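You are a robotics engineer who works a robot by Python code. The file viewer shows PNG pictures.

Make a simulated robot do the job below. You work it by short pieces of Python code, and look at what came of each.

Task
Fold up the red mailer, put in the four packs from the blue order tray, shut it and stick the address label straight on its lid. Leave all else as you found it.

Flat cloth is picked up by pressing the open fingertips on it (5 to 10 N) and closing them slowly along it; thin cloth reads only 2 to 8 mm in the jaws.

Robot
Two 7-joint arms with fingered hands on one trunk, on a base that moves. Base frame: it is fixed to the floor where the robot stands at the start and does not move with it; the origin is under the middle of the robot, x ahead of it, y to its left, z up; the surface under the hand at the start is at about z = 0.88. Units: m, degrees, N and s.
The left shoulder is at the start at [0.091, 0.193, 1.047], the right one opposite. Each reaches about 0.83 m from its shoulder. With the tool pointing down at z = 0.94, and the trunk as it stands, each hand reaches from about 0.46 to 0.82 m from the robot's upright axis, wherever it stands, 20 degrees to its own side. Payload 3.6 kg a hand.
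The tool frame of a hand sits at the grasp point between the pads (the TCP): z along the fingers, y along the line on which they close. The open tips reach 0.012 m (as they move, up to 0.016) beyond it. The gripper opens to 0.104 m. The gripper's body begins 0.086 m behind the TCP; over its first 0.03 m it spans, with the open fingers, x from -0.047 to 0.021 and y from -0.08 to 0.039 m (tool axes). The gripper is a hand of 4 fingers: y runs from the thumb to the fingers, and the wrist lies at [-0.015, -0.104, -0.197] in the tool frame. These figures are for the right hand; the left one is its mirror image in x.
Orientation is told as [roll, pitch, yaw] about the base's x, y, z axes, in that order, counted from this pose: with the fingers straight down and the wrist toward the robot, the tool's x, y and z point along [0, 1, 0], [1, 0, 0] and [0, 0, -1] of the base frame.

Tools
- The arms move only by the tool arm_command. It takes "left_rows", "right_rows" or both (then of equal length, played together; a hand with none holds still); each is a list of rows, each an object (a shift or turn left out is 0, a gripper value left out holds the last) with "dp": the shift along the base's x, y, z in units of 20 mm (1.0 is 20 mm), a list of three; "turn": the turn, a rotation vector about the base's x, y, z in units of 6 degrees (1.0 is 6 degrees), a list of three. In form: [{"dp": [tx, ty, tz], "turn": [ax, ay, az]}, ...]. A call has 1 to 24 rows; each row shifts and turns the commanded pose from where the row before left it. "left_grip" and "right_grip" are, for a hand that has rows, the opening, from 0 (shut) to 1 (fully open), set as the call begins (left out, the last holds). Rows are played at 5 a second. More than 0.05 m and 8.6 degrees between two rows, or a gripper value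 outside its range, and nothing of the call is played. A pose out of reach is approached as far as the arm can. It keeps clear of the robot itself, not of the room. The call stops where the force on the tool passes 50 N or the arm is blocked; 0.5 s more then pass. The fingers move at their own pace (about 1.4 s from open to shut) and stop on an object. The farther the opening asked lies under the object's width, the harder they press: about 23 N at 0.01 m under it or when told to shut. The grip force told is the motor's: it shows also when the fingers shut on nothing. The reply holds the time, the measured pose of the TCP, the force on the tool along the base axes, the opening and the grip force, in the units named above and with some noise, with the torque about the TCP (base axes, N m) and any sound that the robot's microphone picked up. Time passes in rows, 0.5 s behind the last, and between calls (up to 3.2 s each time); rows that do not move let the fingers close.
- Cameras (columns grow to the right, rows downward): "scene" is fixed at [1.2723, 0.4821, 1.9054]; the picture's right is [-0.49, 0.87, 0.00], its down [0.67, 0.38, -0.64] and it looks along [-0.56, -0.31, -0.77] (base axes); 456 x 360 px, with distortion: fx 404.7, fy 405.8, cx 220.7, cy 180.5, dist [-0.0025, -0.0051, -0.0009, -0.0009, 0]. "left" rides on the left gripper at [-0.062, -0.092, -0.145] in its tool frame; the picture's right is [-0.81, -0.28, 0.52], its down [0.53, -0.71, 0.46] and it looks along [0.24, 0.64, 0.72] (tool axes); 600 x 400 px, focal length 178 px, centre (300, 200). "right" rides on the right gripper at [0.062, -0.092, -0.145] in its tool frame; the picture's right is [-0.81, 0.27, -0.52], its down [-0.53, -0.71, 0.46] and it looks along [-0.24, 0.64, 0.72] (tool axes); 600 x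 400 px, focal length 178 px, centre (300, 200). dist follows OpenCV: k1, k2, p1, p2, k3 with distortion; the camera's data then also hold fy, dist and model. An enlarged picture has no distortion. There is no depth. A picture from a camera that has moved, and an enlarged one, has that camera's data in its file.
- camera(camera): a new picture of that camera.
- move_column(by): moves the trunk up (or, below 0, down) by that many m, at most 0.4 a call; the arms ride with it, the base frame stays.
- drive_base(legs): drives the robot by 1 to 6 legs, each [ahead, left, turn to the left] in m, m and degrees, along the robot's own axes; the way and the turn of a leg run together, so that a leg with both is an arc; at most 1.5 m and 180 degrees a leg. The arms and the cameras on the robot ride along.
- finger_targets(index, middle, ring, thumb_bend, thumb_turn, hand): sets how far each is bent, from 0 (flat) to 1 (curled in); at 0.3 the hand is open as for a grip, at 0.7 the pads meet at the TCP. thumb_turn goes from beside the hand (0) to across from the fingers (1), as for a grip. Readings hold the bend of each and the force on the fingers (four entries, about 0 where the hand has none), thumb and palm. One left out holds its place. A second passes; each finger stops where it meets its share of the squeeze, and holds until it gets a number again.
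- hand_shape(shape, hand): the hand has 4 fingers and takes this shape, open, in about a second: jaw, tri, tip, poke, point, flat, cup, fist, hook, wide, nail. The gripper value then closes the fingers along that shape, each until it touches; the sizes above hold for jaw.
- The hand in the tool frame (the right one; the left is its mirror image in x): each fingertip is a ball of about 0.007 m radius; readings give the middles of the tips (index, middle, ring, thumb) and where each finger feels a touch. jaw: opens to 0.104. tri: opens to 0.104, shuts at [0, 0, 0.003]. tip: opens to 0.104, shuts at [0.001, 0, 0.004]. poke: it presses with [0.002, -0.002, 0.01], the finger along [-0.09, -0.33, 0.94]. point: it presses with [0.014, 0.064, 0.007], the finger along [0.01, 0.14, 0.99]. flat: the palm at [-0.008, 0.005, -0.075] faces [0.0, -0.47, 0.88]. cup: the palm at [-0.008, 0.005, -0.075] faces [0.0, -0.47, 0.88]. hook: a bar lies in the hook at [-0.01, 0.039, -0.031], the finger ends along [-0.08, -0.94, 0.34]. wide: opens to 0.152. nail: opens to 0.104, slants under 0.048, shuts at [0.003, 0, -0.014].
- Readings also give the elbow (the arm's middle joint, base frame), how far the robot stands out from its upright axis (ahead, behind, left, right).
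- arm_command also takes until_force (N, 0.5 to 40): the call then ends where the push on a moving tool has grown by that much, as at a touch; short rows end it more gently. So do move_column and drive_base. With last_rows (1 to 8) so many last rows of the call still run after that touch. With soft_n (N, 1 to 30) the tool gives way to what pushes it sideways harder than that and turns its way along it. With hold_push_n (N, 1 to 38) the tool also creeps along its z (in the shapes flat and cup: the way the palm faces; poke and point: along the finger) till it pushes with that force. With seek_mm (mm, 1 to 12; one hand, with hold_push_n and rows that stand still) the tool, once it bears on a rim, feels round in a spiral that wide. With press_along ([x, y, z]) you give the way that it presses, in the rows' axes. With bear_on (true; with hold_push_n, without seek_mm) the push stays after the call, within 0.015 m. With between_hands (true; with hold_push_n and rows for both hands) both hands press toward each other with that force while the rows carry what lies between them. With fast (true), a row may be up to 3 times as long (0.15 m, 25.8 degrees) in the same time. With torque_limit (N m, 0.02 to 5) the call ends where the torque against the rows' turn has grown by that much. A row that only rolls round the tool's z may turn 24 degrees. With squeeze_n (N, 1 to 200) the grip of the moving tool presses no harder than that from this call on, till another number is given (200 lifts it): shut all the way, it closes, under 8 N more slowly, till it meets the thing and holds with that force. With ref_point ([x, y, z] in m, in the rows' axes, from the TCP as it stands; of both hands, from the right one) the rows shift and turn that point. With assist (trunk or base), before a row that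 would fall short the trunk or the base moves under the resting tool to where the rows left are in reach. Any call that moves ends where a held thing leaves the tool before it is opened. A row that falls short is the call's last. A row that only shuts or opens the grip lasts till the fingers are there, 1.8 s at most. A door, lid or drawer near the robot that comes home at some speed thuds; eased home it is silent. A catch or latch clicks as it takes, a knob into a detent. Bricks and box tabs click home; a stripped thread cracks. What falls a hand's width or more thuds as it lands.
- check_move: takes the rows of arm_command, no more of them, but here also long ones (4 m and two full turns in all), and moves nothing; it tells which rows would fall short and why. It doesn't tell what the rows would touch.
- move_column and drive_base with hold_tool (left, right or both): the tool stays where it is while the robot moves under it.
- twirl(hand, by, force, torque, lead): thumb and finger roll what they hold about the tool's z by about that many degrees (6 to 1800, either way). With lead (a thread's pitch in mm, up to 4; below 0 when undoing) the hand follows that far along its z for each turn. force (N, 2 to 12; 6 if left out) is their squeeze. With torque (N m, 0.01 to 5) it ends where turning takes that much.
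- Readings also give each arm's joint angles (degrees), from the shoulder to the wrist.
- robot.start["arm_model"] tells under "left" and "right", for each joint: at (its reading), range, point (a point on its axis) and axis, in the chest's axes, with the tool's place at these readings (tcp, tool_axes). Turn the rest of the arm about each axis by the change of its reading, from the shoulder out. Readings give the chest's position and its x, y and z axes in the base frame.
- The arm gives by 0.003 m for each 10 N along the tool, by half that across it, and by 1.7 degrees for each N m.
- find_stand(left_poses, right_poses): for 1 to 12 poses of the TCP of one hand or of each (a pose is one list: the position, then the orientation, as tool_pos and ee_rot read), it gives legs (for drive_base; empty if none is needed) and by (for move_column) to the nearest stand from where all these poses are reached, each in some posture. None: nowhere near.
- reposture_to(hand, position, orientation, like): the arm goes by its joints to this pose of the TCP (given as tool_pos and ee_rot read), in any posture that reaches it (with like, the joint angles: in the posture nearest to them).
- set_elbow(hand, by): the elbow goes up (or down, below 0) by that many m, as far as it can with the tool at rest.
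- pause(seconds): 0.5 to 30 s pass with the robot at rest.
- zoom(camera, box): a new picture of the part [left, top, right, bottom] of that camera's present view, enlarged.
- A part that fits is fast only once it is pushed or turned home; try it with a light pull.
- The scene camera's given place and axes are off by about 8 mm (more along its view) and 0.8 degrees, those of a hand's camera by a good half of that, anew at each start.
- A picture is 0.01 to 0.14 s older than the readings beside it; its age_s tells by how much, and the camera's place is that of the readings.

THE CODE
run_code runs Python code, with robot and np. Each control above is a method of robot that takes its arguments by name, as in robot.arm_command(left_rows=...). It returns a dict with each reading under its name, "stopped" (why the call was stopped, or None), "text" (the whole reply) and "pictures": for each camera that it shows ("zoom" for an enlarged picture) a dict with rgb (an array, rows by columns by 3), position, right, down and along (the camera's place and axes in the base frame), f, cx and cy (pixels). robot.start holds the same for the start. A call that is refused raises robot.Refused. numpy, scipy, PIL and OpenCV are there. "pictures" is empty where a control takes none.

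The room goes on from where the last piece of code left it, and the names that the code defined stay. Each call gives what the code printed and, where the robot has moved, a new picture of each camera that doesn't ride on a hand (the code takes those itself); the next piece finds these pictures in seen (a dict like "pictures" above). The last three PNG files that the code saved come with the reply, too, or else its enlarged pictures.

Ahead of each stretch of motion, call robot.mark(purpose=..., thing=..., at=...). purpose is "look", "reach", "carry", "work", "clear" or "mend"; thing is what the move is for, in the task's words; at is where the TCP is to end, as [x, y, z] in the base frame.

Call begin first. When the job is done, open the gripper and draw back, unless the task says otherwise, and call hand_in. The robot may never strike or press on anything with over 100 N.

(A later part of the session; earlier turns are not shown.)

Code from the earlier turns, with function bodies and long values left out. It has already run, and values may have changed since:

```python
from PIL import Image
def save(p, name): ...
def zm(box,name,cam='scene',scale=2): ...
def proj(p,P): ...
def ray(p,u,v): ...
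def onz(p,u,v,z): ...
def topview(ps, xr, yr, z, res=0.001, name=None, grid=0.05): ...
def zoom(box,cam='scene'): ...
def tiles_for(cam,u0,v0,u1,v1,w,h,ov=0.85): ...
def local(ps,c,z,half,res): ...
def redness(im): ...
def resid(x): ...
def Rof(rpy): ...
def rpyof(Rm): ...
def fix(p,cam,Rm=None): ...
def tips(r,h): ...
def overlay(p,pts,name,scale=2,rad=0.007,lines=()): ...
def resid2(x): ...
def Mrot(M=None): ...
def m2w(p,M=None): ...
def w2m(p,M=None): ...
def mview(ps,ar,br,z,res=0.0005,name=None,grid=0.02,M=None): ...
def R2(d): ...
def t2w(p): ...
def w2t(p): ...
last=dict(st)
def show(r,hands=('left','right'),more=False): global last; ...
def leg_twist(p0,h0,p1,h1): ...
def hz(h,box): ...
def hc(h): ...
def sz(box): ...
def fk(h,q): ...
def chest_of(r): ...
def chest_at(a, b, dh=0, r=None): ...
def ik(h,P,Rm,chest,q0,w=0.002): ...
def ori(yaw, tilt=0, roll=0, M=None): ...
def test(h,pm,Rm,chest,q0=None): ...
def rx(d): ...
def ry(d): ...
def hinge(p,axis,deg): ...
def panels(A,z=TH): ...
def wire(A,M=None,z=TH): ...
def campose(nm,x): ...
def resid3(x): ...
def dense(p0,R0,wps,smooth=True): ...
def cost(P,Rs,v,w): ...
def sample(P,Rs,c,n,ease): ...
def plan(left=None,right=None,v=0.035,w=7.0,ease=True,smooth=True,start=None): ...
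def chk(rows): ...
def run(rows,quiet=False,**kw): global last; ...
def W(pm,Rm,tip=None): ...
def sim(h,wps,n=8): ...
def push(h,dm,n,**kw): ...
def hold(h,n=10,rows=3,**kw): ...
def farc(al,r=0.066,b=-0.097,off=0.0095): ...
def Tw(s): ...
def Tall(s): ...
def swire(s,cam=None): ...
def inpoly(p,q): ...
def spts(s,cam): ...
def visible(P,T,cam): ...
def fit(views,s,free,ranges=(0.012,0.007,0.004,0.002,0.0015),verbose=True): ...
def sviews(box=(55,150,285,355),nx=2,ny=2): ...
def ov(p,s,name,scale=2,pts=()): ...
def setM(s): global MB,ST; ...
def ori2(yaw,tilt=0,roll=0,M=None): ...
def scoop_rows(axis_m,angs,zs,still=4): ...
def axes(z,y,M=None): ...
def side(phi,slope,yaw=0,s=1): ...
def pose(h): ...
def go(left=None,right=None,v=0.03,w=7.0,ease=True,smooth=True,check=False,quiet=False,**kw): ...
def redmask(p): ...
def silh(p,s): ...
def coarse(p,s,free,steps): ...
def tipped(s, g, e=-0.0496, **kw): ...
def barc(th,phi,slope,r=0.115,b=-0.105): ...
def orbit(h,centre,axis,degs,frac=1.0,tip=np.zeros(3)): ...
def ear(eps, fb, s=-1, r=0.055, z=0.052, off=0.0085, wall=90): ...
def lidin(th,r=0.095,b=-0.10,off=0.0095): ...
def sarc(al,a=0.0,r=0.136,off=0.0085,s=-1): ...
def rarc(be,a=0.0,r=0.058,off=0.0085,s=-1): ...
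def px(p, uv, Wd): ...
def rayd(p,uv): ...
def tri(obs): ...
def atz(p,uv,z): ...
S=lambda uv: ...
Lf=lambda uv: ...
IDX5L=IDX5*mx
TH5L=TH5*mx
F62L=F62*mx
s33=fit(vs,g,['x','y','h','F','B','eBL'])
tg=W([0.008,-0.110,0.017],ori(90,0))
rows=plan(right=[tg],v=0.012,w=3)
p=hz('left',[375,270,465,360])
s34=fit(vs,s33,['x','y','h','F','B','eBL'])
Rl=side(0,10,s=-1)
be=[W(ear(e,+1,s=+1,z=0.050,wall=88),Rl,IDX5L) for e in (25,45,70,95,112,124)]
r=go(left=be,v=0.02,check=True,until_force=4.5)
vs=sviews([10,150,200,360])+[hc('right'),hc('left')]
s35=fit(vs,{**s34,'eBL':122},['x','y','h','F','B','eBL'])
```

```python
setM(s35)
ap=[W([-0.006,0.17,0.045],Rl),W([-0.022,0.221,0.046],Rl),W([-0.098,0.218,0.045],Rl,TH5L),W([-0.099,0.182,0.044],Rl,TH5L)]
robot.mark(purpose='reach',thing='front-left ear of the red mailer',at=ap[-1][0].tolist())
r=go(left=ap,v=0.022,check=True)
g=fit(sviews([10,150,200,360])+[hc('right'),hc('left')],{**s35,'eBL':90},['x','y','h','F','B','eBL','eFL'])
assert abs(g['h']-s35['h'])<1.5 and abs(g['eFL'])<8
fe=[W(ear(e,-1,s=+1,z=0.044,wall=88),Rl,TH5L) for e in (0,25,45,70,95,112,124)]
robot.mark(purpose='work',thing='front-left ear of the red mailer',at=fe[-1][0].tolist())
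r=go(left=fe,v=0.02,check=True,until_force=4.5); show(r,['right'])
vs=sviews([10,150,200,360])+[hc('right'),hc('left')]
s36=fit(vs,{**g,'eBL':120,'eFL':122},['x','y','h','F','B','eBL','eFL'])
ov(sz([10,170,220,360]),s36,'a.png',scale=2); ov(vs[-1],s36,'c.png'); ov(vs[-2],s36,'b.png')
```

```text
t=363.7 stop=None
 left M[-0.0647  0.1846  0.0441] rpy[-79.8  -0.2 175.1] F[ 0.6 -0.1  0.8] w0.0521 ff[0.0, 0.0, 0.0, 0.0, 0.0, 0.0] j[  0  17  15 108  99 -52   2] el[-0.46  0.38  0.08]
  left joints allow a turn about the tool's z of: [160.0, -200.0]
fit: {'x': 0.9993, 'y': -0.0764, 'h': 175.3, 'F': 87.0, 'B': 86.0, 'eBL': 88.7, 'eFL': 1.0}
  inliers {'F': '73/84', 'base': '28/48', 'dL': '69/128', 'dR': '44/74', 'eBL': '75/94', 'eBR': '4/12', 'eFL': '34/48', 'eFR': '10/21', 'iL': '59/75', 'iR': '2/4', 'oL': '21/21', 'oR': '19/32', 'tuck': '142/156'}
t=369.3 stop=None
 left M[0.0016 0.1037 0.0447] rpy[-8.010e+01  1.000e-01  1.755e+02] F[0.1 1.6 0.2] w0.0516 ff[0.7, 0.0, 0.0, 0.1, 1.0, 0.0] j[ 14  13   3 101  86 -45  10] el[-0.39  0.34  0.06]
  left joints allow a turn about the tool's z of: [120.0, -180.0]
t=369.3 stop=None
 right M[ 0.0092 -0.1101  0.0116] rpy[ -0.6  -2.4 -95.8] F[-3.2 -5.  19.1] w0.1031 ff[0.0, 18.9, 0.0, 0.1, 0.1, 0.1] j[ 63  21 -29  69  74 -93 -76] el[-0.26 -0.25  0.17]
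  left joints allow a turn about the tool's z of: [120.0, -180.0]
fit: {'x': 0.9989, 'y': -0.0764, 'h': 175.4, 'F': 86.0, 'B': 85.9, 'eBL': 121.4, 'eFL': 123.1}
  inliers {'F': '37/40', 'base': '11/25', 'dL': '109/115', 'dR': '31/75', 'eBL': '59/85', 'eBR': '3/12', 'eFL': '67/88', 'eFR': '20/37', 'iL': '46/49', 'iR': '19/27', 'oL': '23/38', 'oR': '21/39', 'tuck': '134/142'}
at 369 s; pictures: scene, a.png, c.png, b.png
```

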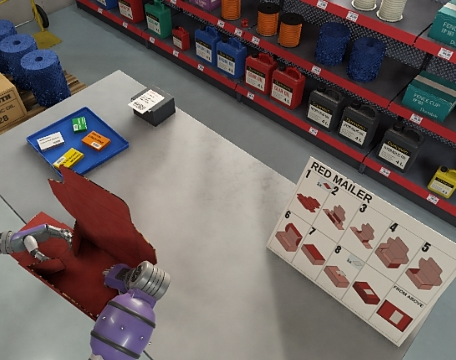

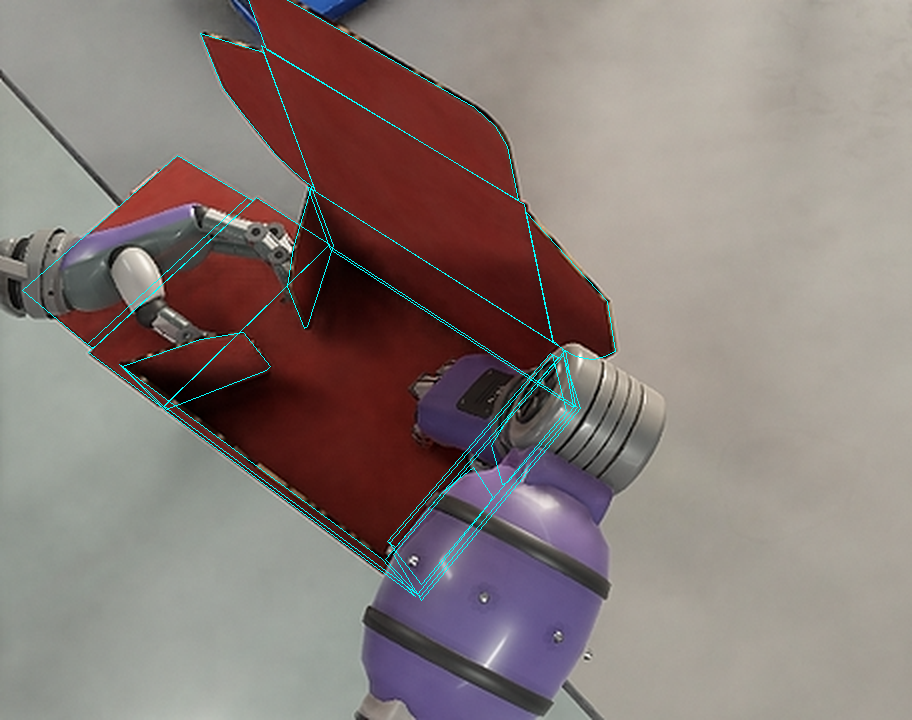

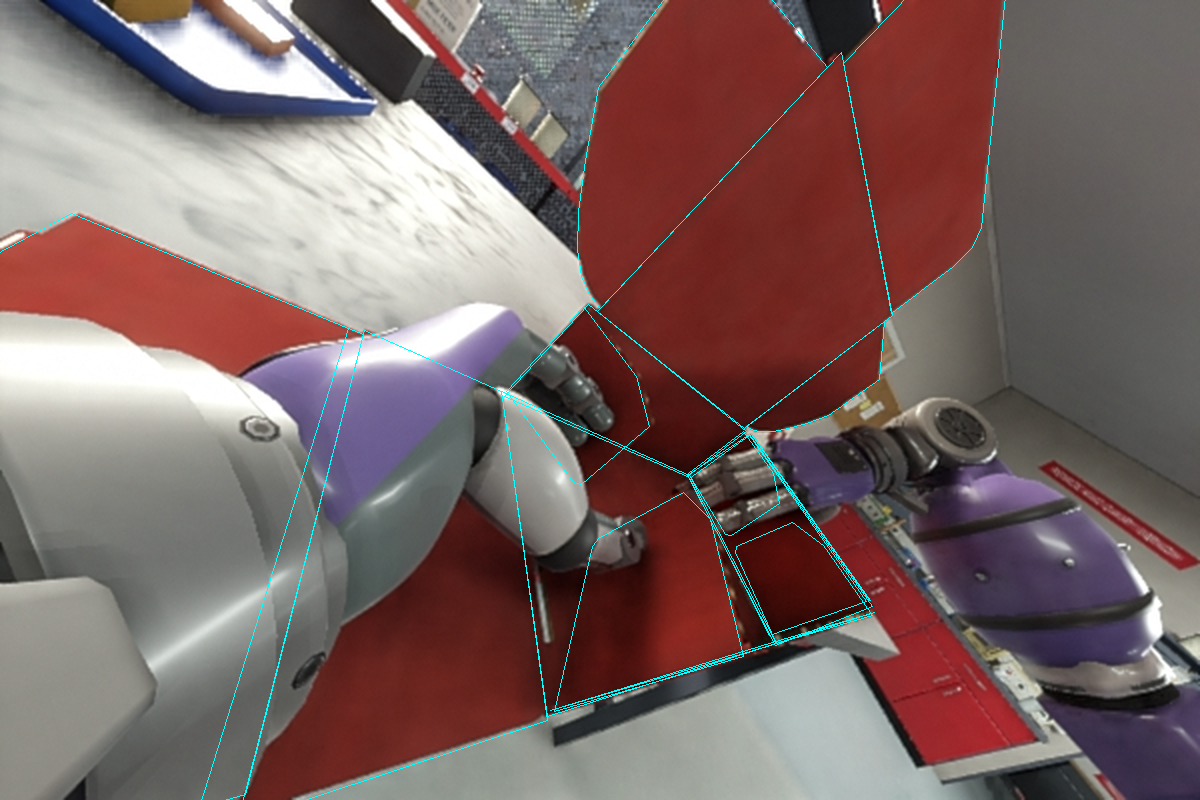

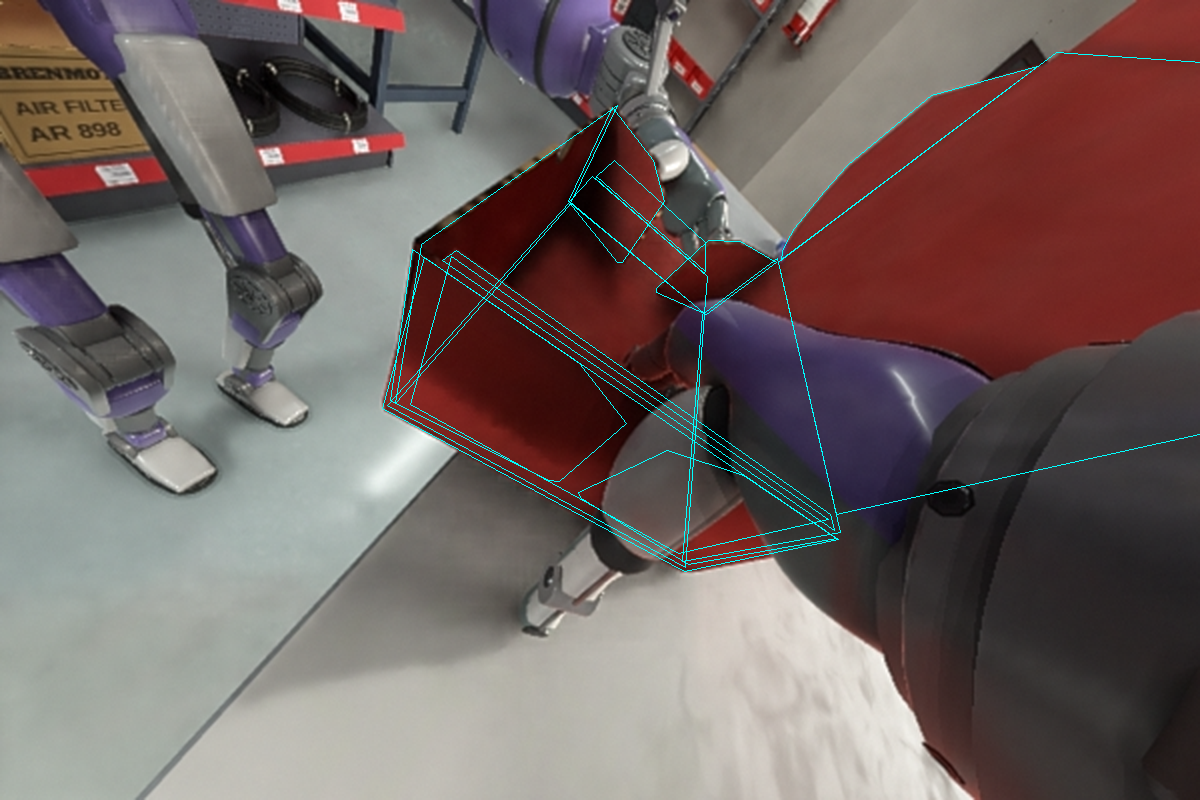

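```python
setM(s36)
R5=side(0,5,s=-1)
ap=[W([-0.004,0.17,0.045],Rl),W([-0.012,0.295,0.050],Rl,IDX5L),W([-0.023,0.319,0.030],side(0,8,s=-1),IDX5L),W([-0.023,0.318,-0.008],R5,IDX5L),W([-0.022,0.300,-0.017],R5,IDX5L),W([-0.022,0.264,-0.016],R5,IDX5L)]
robot.mark(purpose='reach',thing='left side panel of the red mailer',at=ap[-1][0].tolist())
r=go(left=ap,v=0.022,check=True); show(r,['right'])
print(w2m(tips(r,'left')).round(3))
vs=sviews([10,150,200,360])+[hc('right'),hc('left')]
s37=fit(vs,{**s36,'eBL':90,'eFL':90},['x','y','h','F','B','eBL','eFL','oL'])
ov(sz([10,170,220,360]),s37,'a.png',scale=2); ov(vs[-1],s37,'c.png')
```

```text
t=373.2 stop=None
 left M[-0.0548  0.2669 -0.0217] rpy[-8.490e+01  1.000e-01  1.752e+02] F[-0.3  0.6  0.3] w0.0525 ff[0.0, 0.0, 0.0, 0.0, 0.0, 0.1] j[  8  18  23  80 112 -68 -16] el[-0.42  0.38  0.08]
  left joints allow a turn about the tool's z of: [60.0, -160.0]
t=373.2 stop=None
 right M[ 0.0083 -0.1109  0.0112] rpy[ -0.7  -2.2 -95.8] F[-2.2 -4.5 17.5] w0.1031 ff[0.0, 17.8, 0.0, 0.0, 0.1, 0.2] j[ 63  21 -29  69  74 -93 -76] el[-0.26 -0.25  0.17]
  left joints allow a turn about the tool's z of: [60.0, -160.0]
[[-0.021  0.262 -0.016]
 [-0.022  0.263 -0.033]
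 [-0.021  0.267 -0.049]
 [-0.089  0.264 -0.022]]
fit: {'x': 0.9996, 'y': -0.0769, 'h': 175.2, 'F': 85.2, 'B': 85.1, 'eBL': 88.9, 'eFL': 81.5, 'oL': -0.1}
  inliers {'F': '75/83', 'base': '23/60', 'dL': '88/128', 'dR': '32/68', 'eBL': '66/112', 'eFL': '79/116', 'eFR': '11/11', 'iL': '87/89', 'iR': '1/2', 'oL': '53/53', 'oR': '15/20', 'tuck': '147/158'}
at 373 s; pictures: scene, a.png, c.png
```

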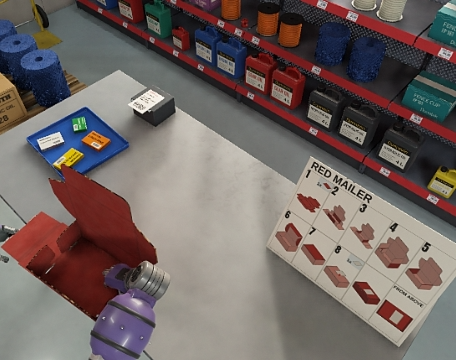

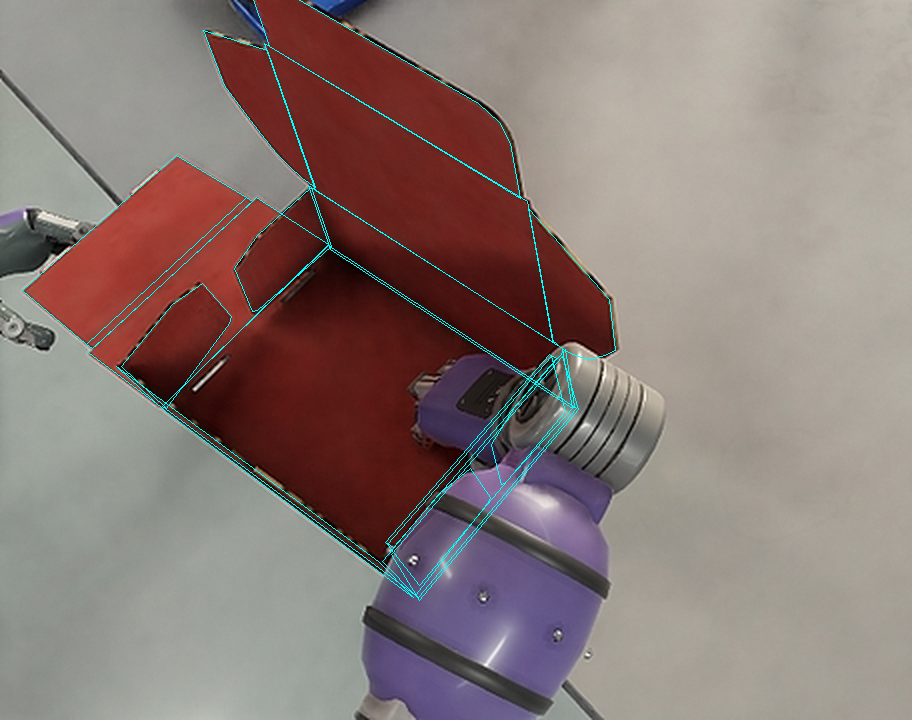

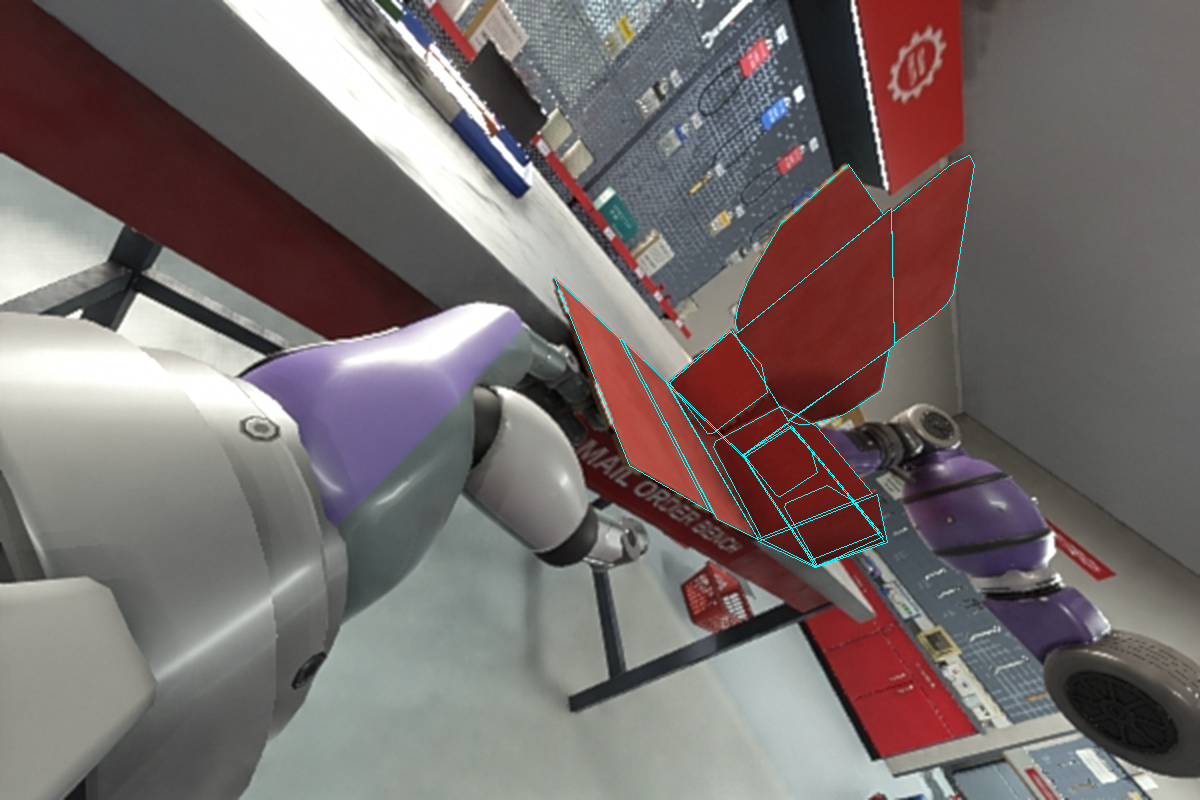

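```python
setM(s37)
I62L=F62L[0]; M62L=F62L[1]
lift=[W(sarc(al,aa,s=+1),side(ph,sl,s=-1),I62L) for al,ph,sl,aa in [(0,0,5,-0.022),(15,8,6,-0.021),(30,20,8,-0.019),(45,35,11,-0.017),(60,50,15,-0.016),(75,65,21,-0.016),(88,80,28,-0.016)]]
roll=[W(rarc(be_,0.0,s=+1),ori(-90,tl),M62L) for be_,tl in [(15,56),(45,40),(70,28),(90,18)]]+[W([0,0.060,0.064],ori(-90,8),M62L)]
robot.mark(purpose='work',thing='left side wall of the red mailer',at=roll[-1][0].tolist())
r=go(left=lift+roll,v=0.03,w=7,check=True,left_grip=0.62,until_force=6)
show(r,['right'])
print(w2m(tips(r,'left')).round(3))
vs=sviews([10,150,200,360])+[hc('right'),hc('left')]
s38=fit(vs,{**s37,'eFL':90,'oL':88,'sL':62,'iL':54},['x','y','h','F','B','oL','iL'])
ov(sz([10,170,220,360]),s38,'a.png',scale=2); ov(vs[-2],s38,'b.png'); ov(vs[-1],s38,'c.png')
```

```text
t=385.1 stop=None
 left M[-0.0122  0.1006  0.0627] rpy[ 0.1 -8.1 85.1] F[-1.4 -0.6  1.6] w0.0658 ff[0.4, 1.4, 0.1, 0.0, 0.0, 0.1] j[ 46  23 -16 101  69 -91 -48] el[-0.23  0.36  0.12]
  left joints allow a turn about the tool's z of: [150.0, -140.0] | heard: click, click
t=385.1 stop=None
 right M[ 0.0099 -0.1103  0.0109] rpy[ -0.6  -2.  -96. ] F[-0.7 -4.6 17.7] w0.1025 ff[0.1, 17.0, 0.1, 0.0, 0.1, 0.1] j[ 63  21 -30  69  74 -93 -76] el[-0.26 -0.25  0.17]
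  left joints allow a turn about the tool's z of: [150.0, -140.0] | heard: click, click
[[-0.019  0.061  0.065]
 [-0.     0.06   0.064]
 [ 0.015  0.061  0.067]
 [-0.012  0.14   0.055]]
fit: {'x': 0.9998, 'y': -0.0753, 'h': 175.3, 'F': 83.5, 'B': 85.2, 'oL': 91.1, 'iL': 55.9}
  inliers {'F': '66/79', 'base': '9/22', 'dL': '66/96', 'dR': '45/67', 'eBL': '11/25', 'eFL': '15/24', 'eFR': '17/24', 'iL': '115/122', 'iR': '18/21', 'oL': '42/56', 'oR': '25/40', 'tuck': '97/115'}
at 385 s; pictures: scene, a.png, b.png, c.png
```

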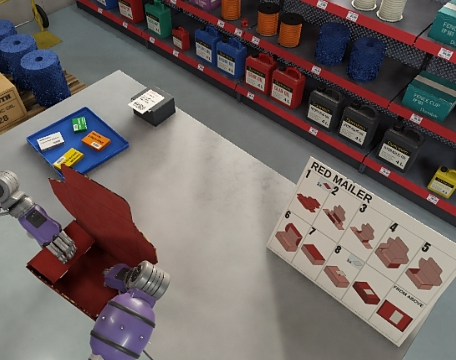

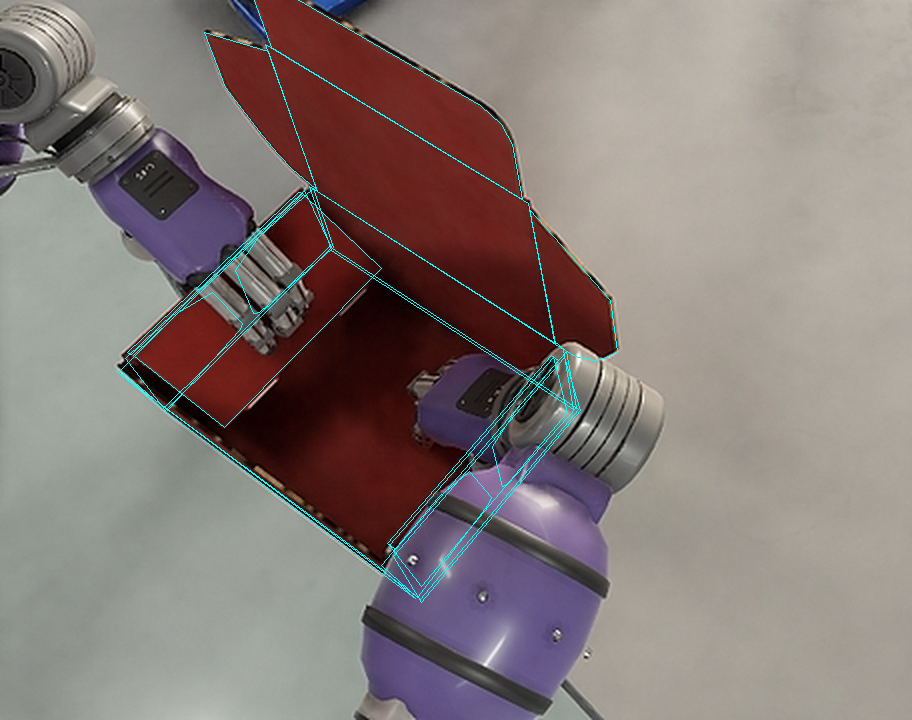

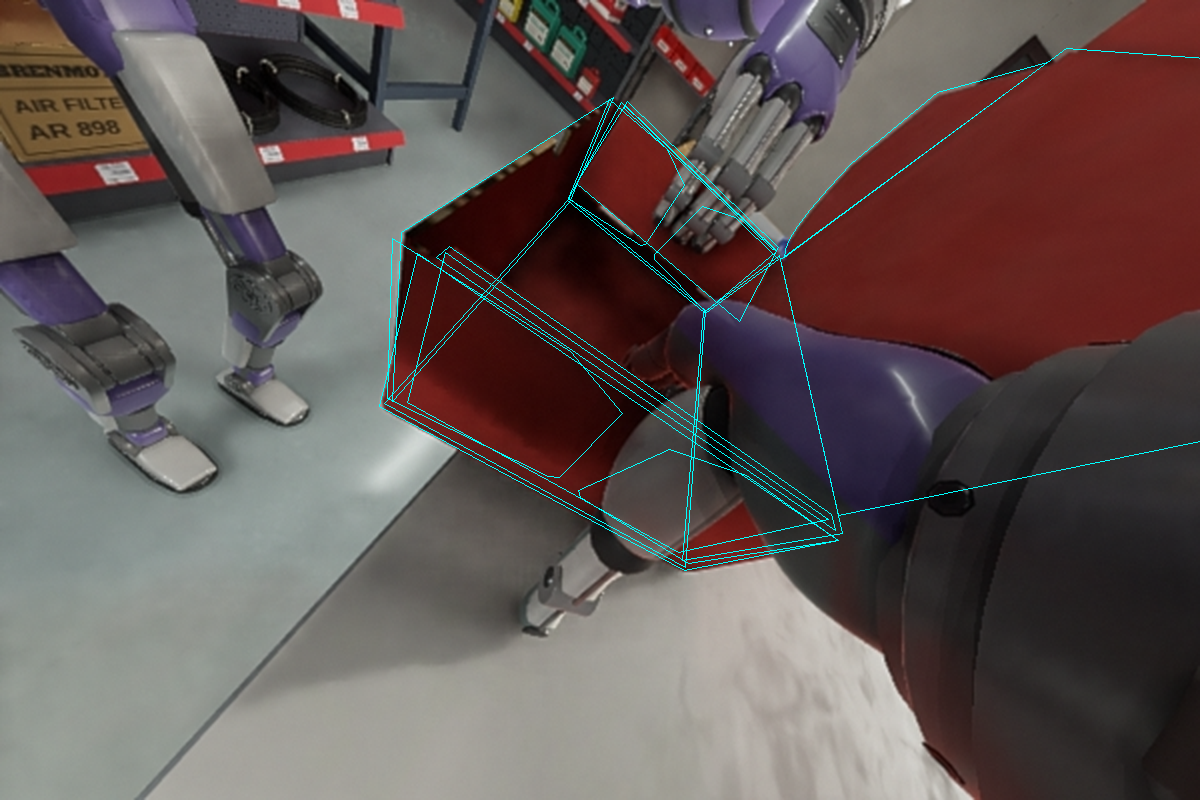

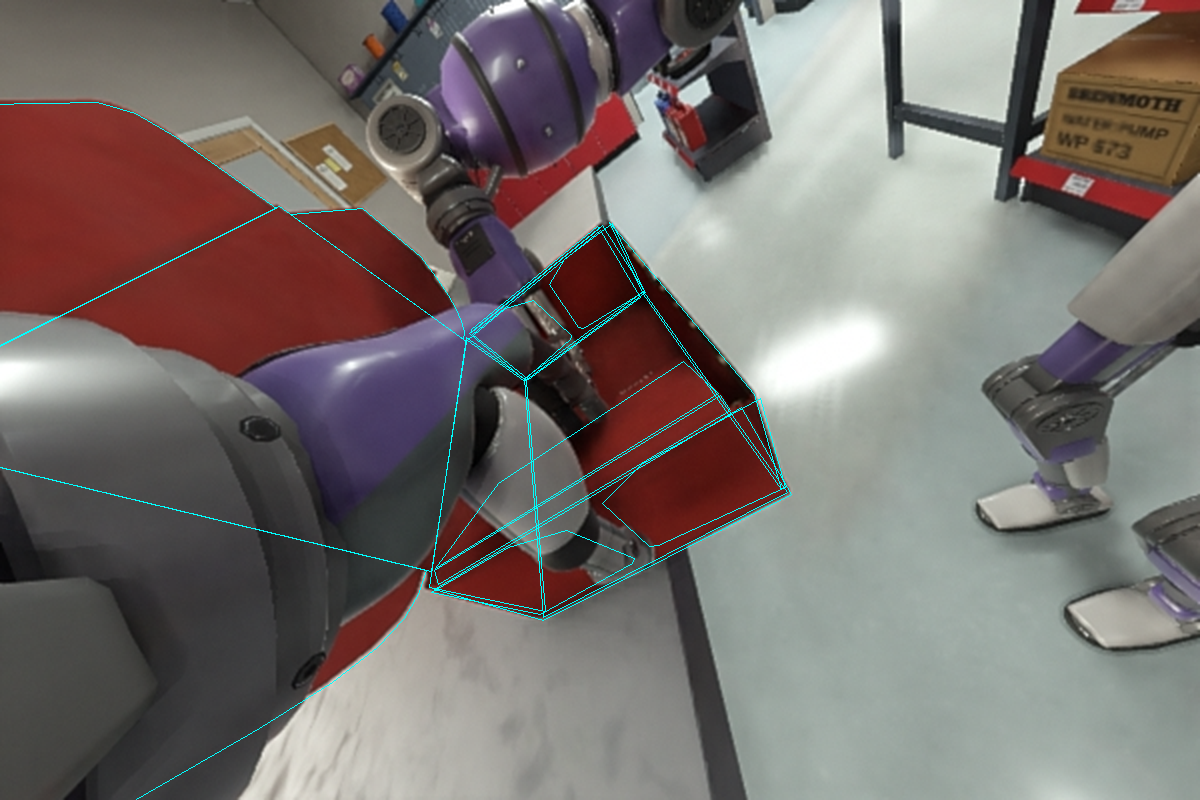

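```python
def big(p,name,Wd=1200):
    a=np.asarray(p['rgb']).astype(np.uint8); Image.fromarray(a).resize((Wd,int(Wd*a.shape[0]/a.shape[1])),Image.LANCZOS).save(name)
def bright(p,name,Wd=1200,g=0.6):
    a=(255*(np.asarray(p['rgb'])/255.)**g).astype(np.uint8); Image.fromarray(a).resize((Wd,int(Wd*a.shape[0]/a.shape[1])),Image.LANCZOS).save(name)
bright(hz('left',[225,100,345,200]),'a.png'); bright(sz([40,235,120,298]),'b.png'); bright(hz('right',[180,90,300,210]),'c.png')
print(r['text'])
```

```text
time_s: 385.1
left_tool_pos: [1.0034, -0.1781, 0.9433]
left_ee_rot: [0.1, -8.1, 85.1]
left_force: [1.4, 0.5, 1.6]
left_torque: [0.06, 0.01, -0.04]
left_gripper_width: 0.0658
left_grasp_force: 0.1
left_shape: jaw
left_bend: [0.45, 0.45, 0.45, 0.45, 0.99]
left_finger forces: [0.4, 1.4, 0.1, 0.0, 0.0, 0.1]
left_fingertips: [[-0.0063, 0.0399, 0.0038], [0.0118, 0.04, 0.0043], [0.0269, 0.0393, 0.0011], [-0.0004, -0.0405, 0.0018]]
left_touch: [[-0.0061, 0.0367, 0.0105], [0.0124, 0.0398, 0.0117], -, -]
left_joint angles: [46.3, 23.3, -15.8, 101.4, 69.2, -91.4, -48.0]
left_elbow: [1.1961, -0.4505, 1.0024]
right_tool_pos: [0.9989, 0.0339, 0.8915]
right_ee_rot: [-0.6, -2.0, -96.0]
right_force: [1.1, 4.5, 17.7]
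right_still pressing with: 18
right_torque: [-1.04, 0.25, 0.04]
right_gripper_width: 0.1025
right_grasp_force: 0.1
right_shape: jaw
right_bend: [0.31, 0.3, 0.3, 0.3, 0.97]
right_finger forces: [0.1, 17.0, 0.1, 0.0, 0.1, 0.1]
right_fingertips: [[0.0062, 0.057, 0.0031], [-0.0112, 0.0585, 0.0043], [-0.0271, 0.0605, -0.0003], [-0.0005, -0.0595, 0.0022]]
right_touch: [-, [-0.0075, 0.0624, 0.0109], -, -]
right_joint angles: [62.9, 21.2, -29.5, 69.0, 73.8, -92.6, -76.3]
right_elbow: [1.2827, 0.1491, 1.0524]
left joints allow a turn about the tool's z of: [150.0, -140.0]
trunk travel left (down, up): [-0.475, 0.061]
robot x, y, heading: [1.4687, -0.2064, 165.6]
stands out: [0.595, 0.26, 0.378, 0.365]
chest position: [1.4438, -0.1974, 1.2575]
chest axes: [[-0.9122, 0.2372, -0.3341], [-0.2518, -0.9678, 0.0003], [-0.3233, 0.0844, 0.9425]]
heard: click, click
at 385 s; pictures: a.png, b.png, c.png
```

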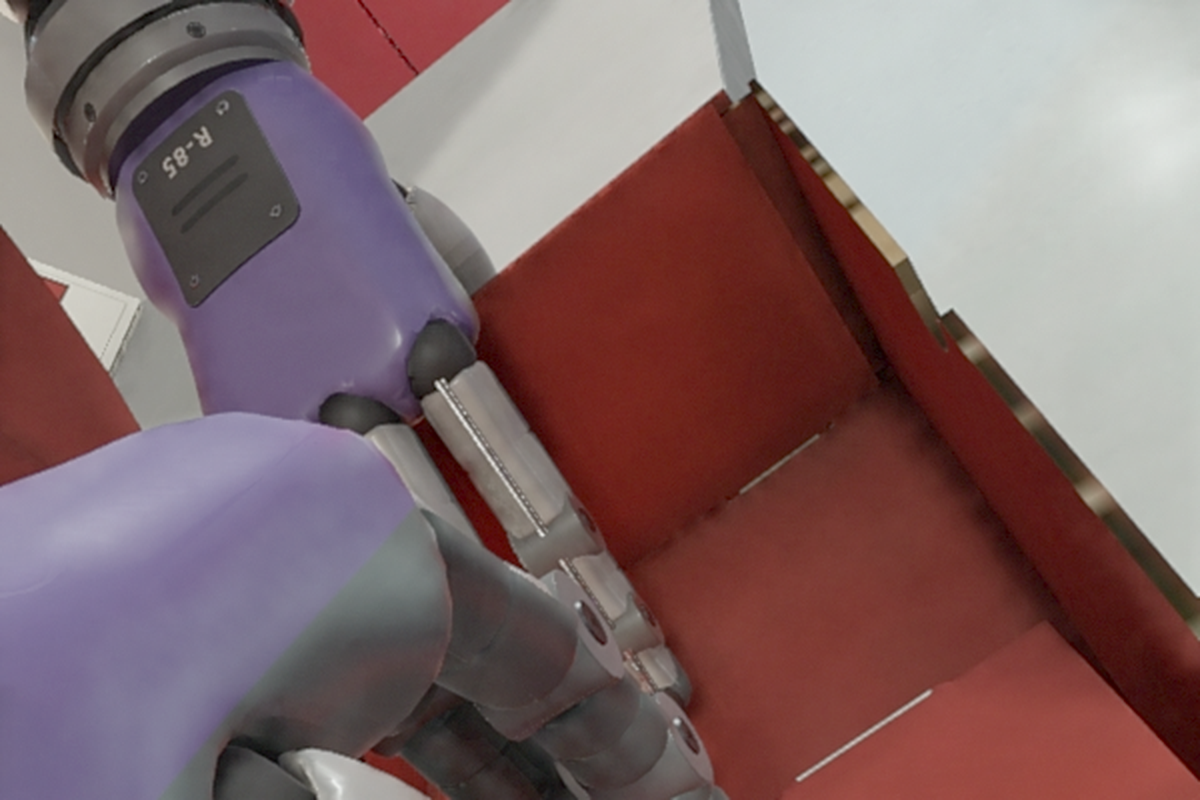

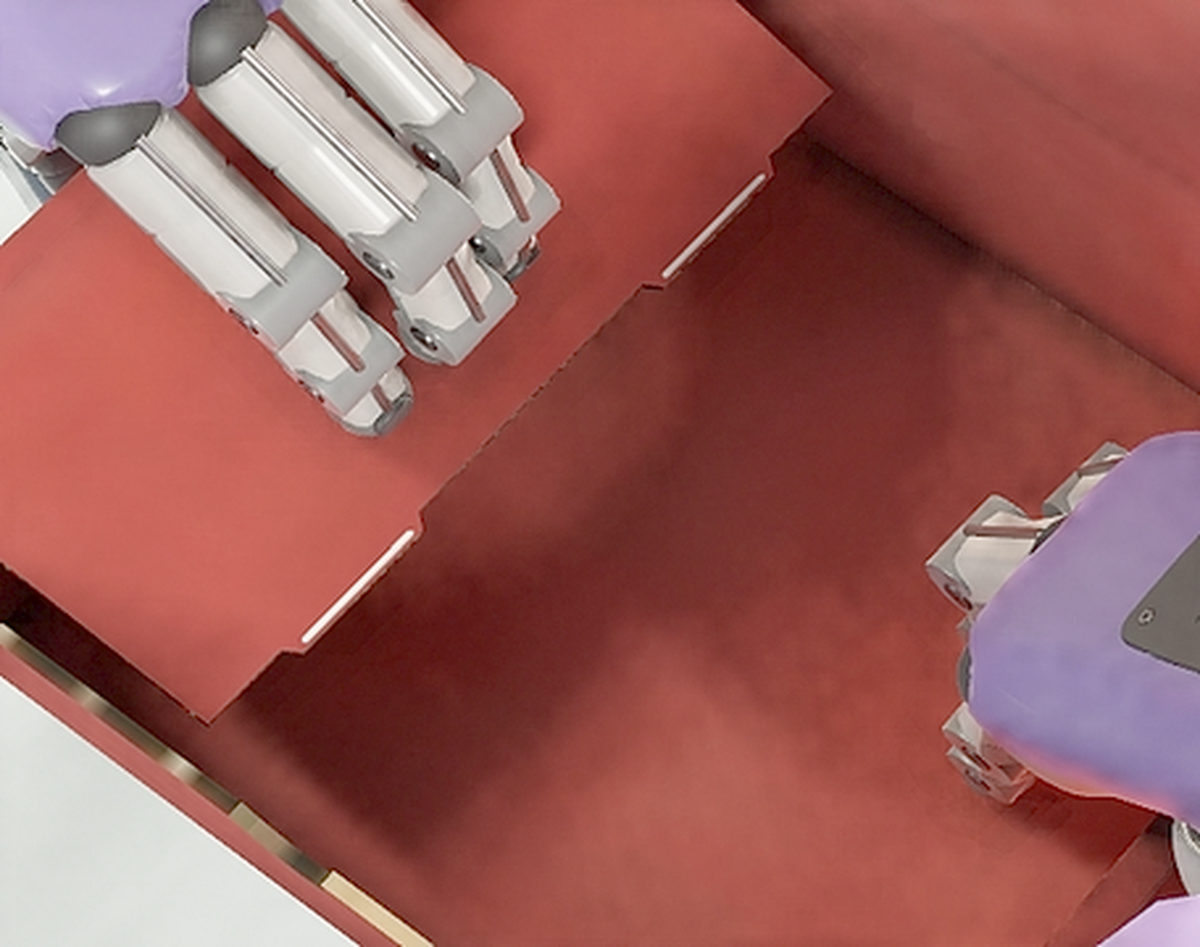

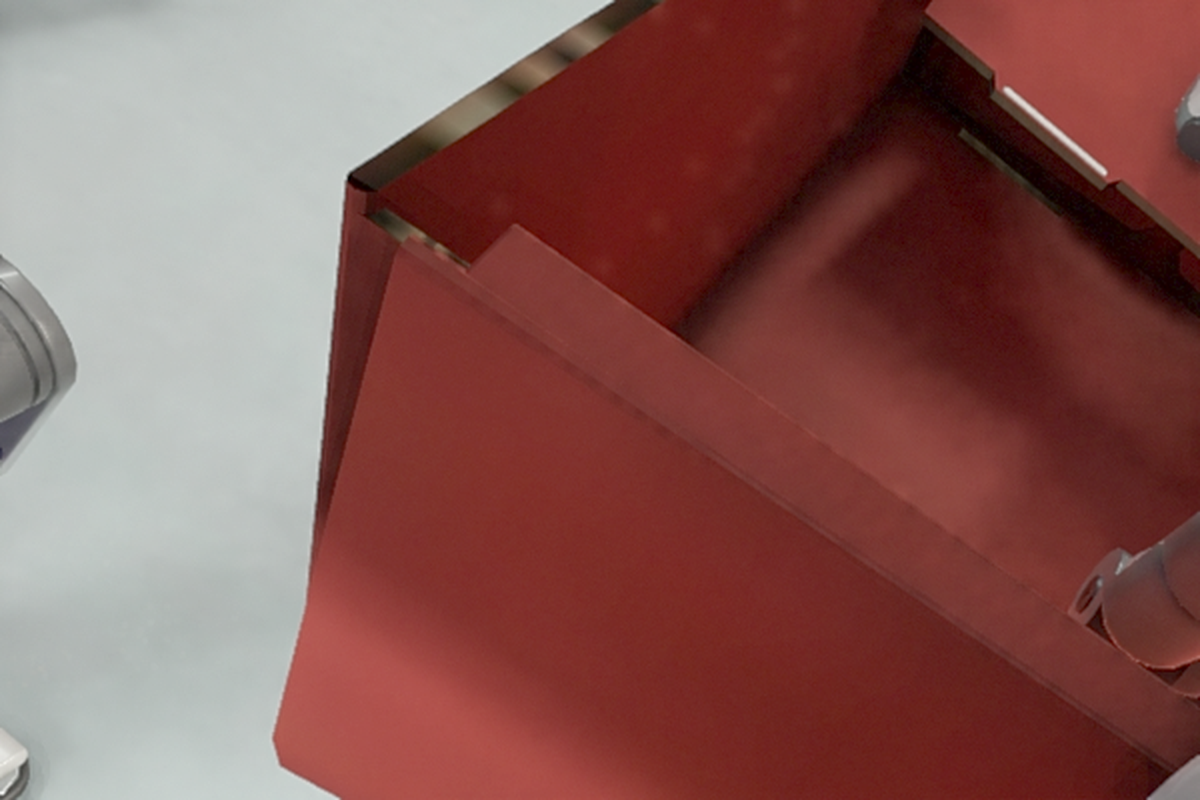

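```python
robot.mark(purpose='work',thing='left inner side wall tabs',at=m2w([-0.011,0.133,0.028]).tolist())
r=go(left=[W([0.0,0.067,0.046],ori(-90,8),M62L),W([0.0,0.076,0.031],ori(-90,8),M62L)],v=0.012,ease=False,until_force=7)
print(w2m(tips(r,'left')).round(3))
assert not r['stopped']
r=robot.arm_command(left_rows=[{}]*24,left_grip=0.0,squeeze_n=200,soft_n=2); show(r)
print(w2m(tips(r,'left')).round(4), r['left_grasp_force'], r['left_bend'], r['left_touch'])
bright(sz([40,235,120,298]),'b.png'); bright(hz('right',[270,30,410,170]),'c.png')
```

```text
t=387.1 stop=None
 left M[-0.011   0.117   0.0296] rpy[ 0.  -8.1 85.1] F[ 0.2 -0.5  2.1] w0.0654 ff[1.0, 1.1, 0.0, 0.0, 0.0, 0.0] j[ 43  25 -15  98  70 -88 -54] el[-0.24  0.37  0.12]
  left joints allow a turn about the tool's z of: [150.0, -160.0]
[[-0.017  0.077  0.031]
 [-0.001  0.076  0.031]
 [ 0.016  0.078  0.034]
 [-0.011  0.157  0.022]]
t=394.7 stop=None
 left M[-0.012   0.1264  0.0286] rpy[ 0.1 -7.7 84.9] F[-1.3  1.5 -0.4] w0.0229 ff[5.7, 6.0, 2.2, 0.1, 17.0, 0.0] j[ 42  26 -15  98  70 -89 -54] el[-0.24  0.37  0.12]
 right M[ 0.0106 -0.1127  0.0107] rpy[ -0.7  -2.1 -96.1] F[ 0.1 -7.8 19. ] w0.1031 ff[0.0, 18.1, 0.1, 0.0, 0.0, 0.0] j[ 63  21 -29  69  74 -93 -76] el[-0.27 -0.25  0.17]
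  left joints allow a turn about the tool's z of: [150.0, -160.0]
[[-0.0195  0.0958  0.0286]
 [-0.0016  0.0967  0.0281]
 [ 0.0151  0.098   0.0323]
 [-0.0139  0.1283  0.0277]] 22.7 [0.52, 0.53, 0.54, 0.75, 1.0] [[-0.0061, 0.0254, 0.0048], [0.0096, 0.0256, 0.0048], [0.0267, 0.0243, 0.0004], [-0.0018, 0.0016, 0.0017]]
at 395 s; pictures: scene, b.png, c.png
```

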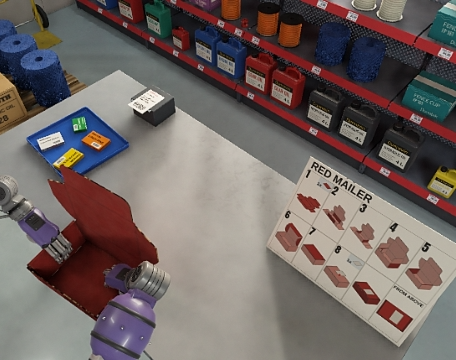

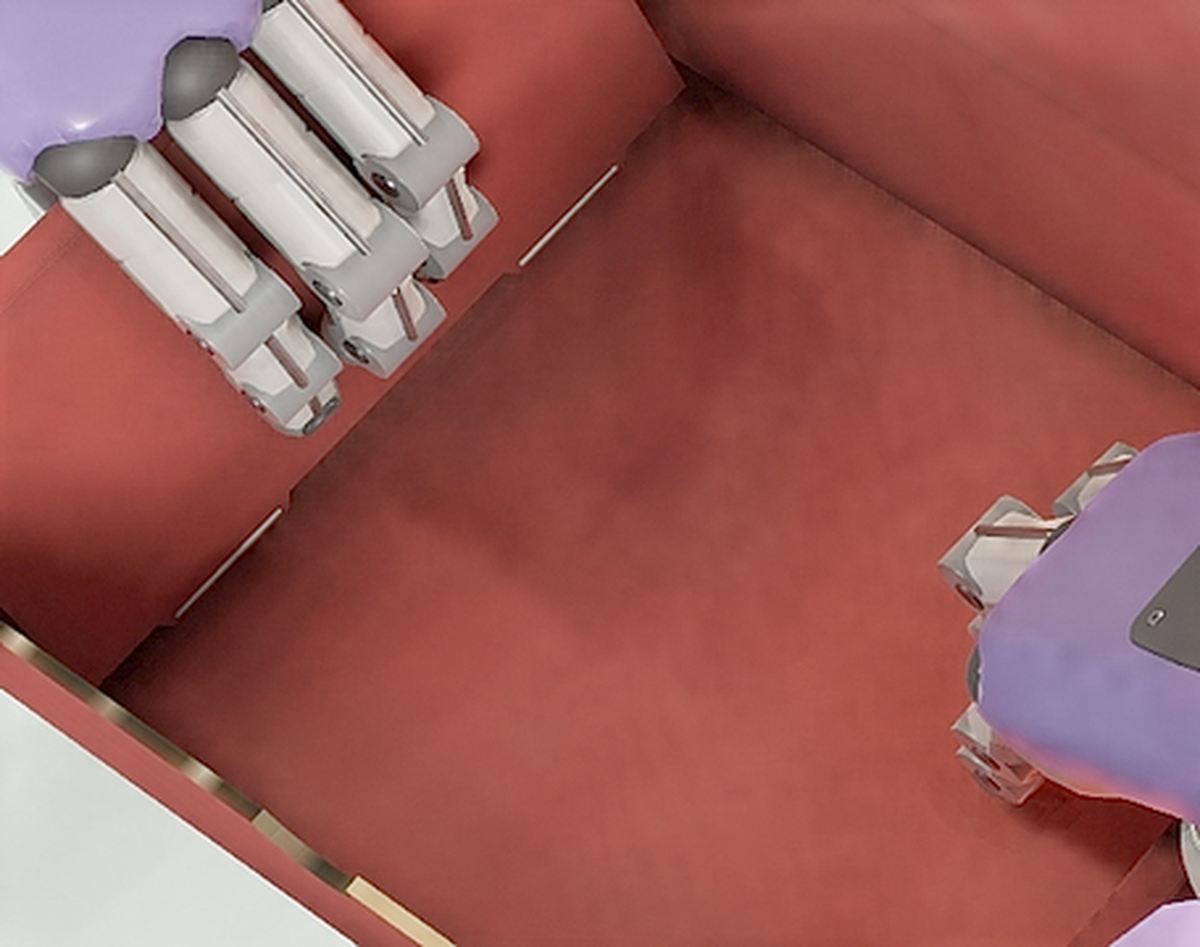

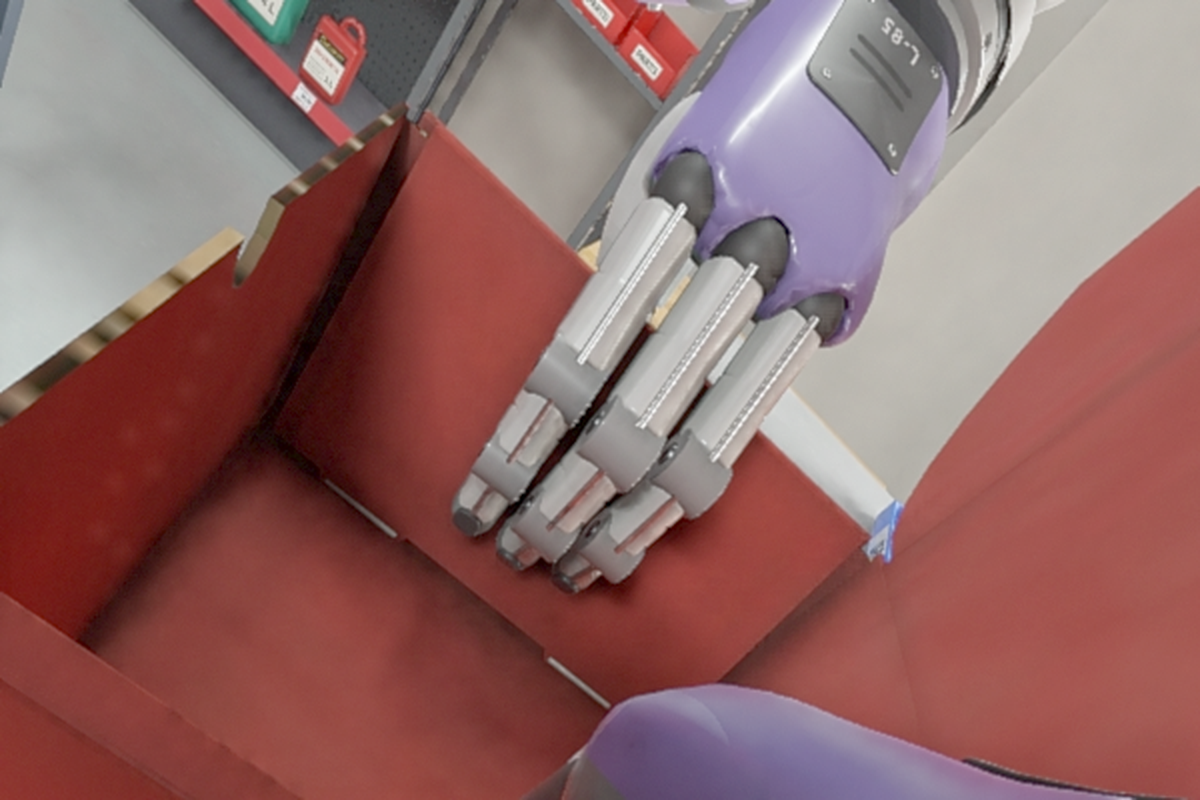

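```python
d=(Mrot()@np.array([0,0.0005,0]))/0.02
r=robot.arm_command(left_rows=[{'dp':d.tolist()}]*16+[{}]*6,left_grip=0.0); show(r)
print(w2m(tips(r,'left')).round(4), r['left_grasp_force'], r['left_bend'], r['left_touch'])
bright(sz([35,230,115,293]),'b.png'); bright(hz('right',[270,30,410,170]),'c.png')
```

```text
t=400.1 stop=None
 left M[-0.014   0.1342  0.0303] rpy[ 0.  -7.6 84.9] F[ 0.1  0.7 -0.1] w0.0136 ff[5.9, 6.9, 3.9, 0.0, 17.5, 0.1] j[ 42  26 -14  99  71 -89 -55] el[-0.24  0.37  0.12]
 right M[ 0.0106 -0.1093  0.0122] rpy[ -0.8  -2.6 -96. ] F[-0.3 -0.7 19.5] w0.1028 ff[0.0, 19.2, 0.0, 0.0, 0.3, 0.0] j[ 63  21 -29  69  74 -92 -76] el[-0.26 -0.25  0.17]
  left joints allow a turn about the tool's z of: [150.0, -160.0]
[[-0.0186  0.1099  0.0301]
 [-0.0036  0.1113  0.0288]
 [ 0.0141  0.1105  0.0332]
 [-0.0153  0.1286  0.0308]] 23.5 [0.58, 0.57, 0.58, 0.7, 1.0] [[-0.0058, 0.0187, 0.0023], [0.0114, 0.0186, 0.0029], [0.028, 0.0192, -0.0015], [-0.001, 0.0102, 0.0018]]
at 400 s; pictures: scene, b.png, c.png
```

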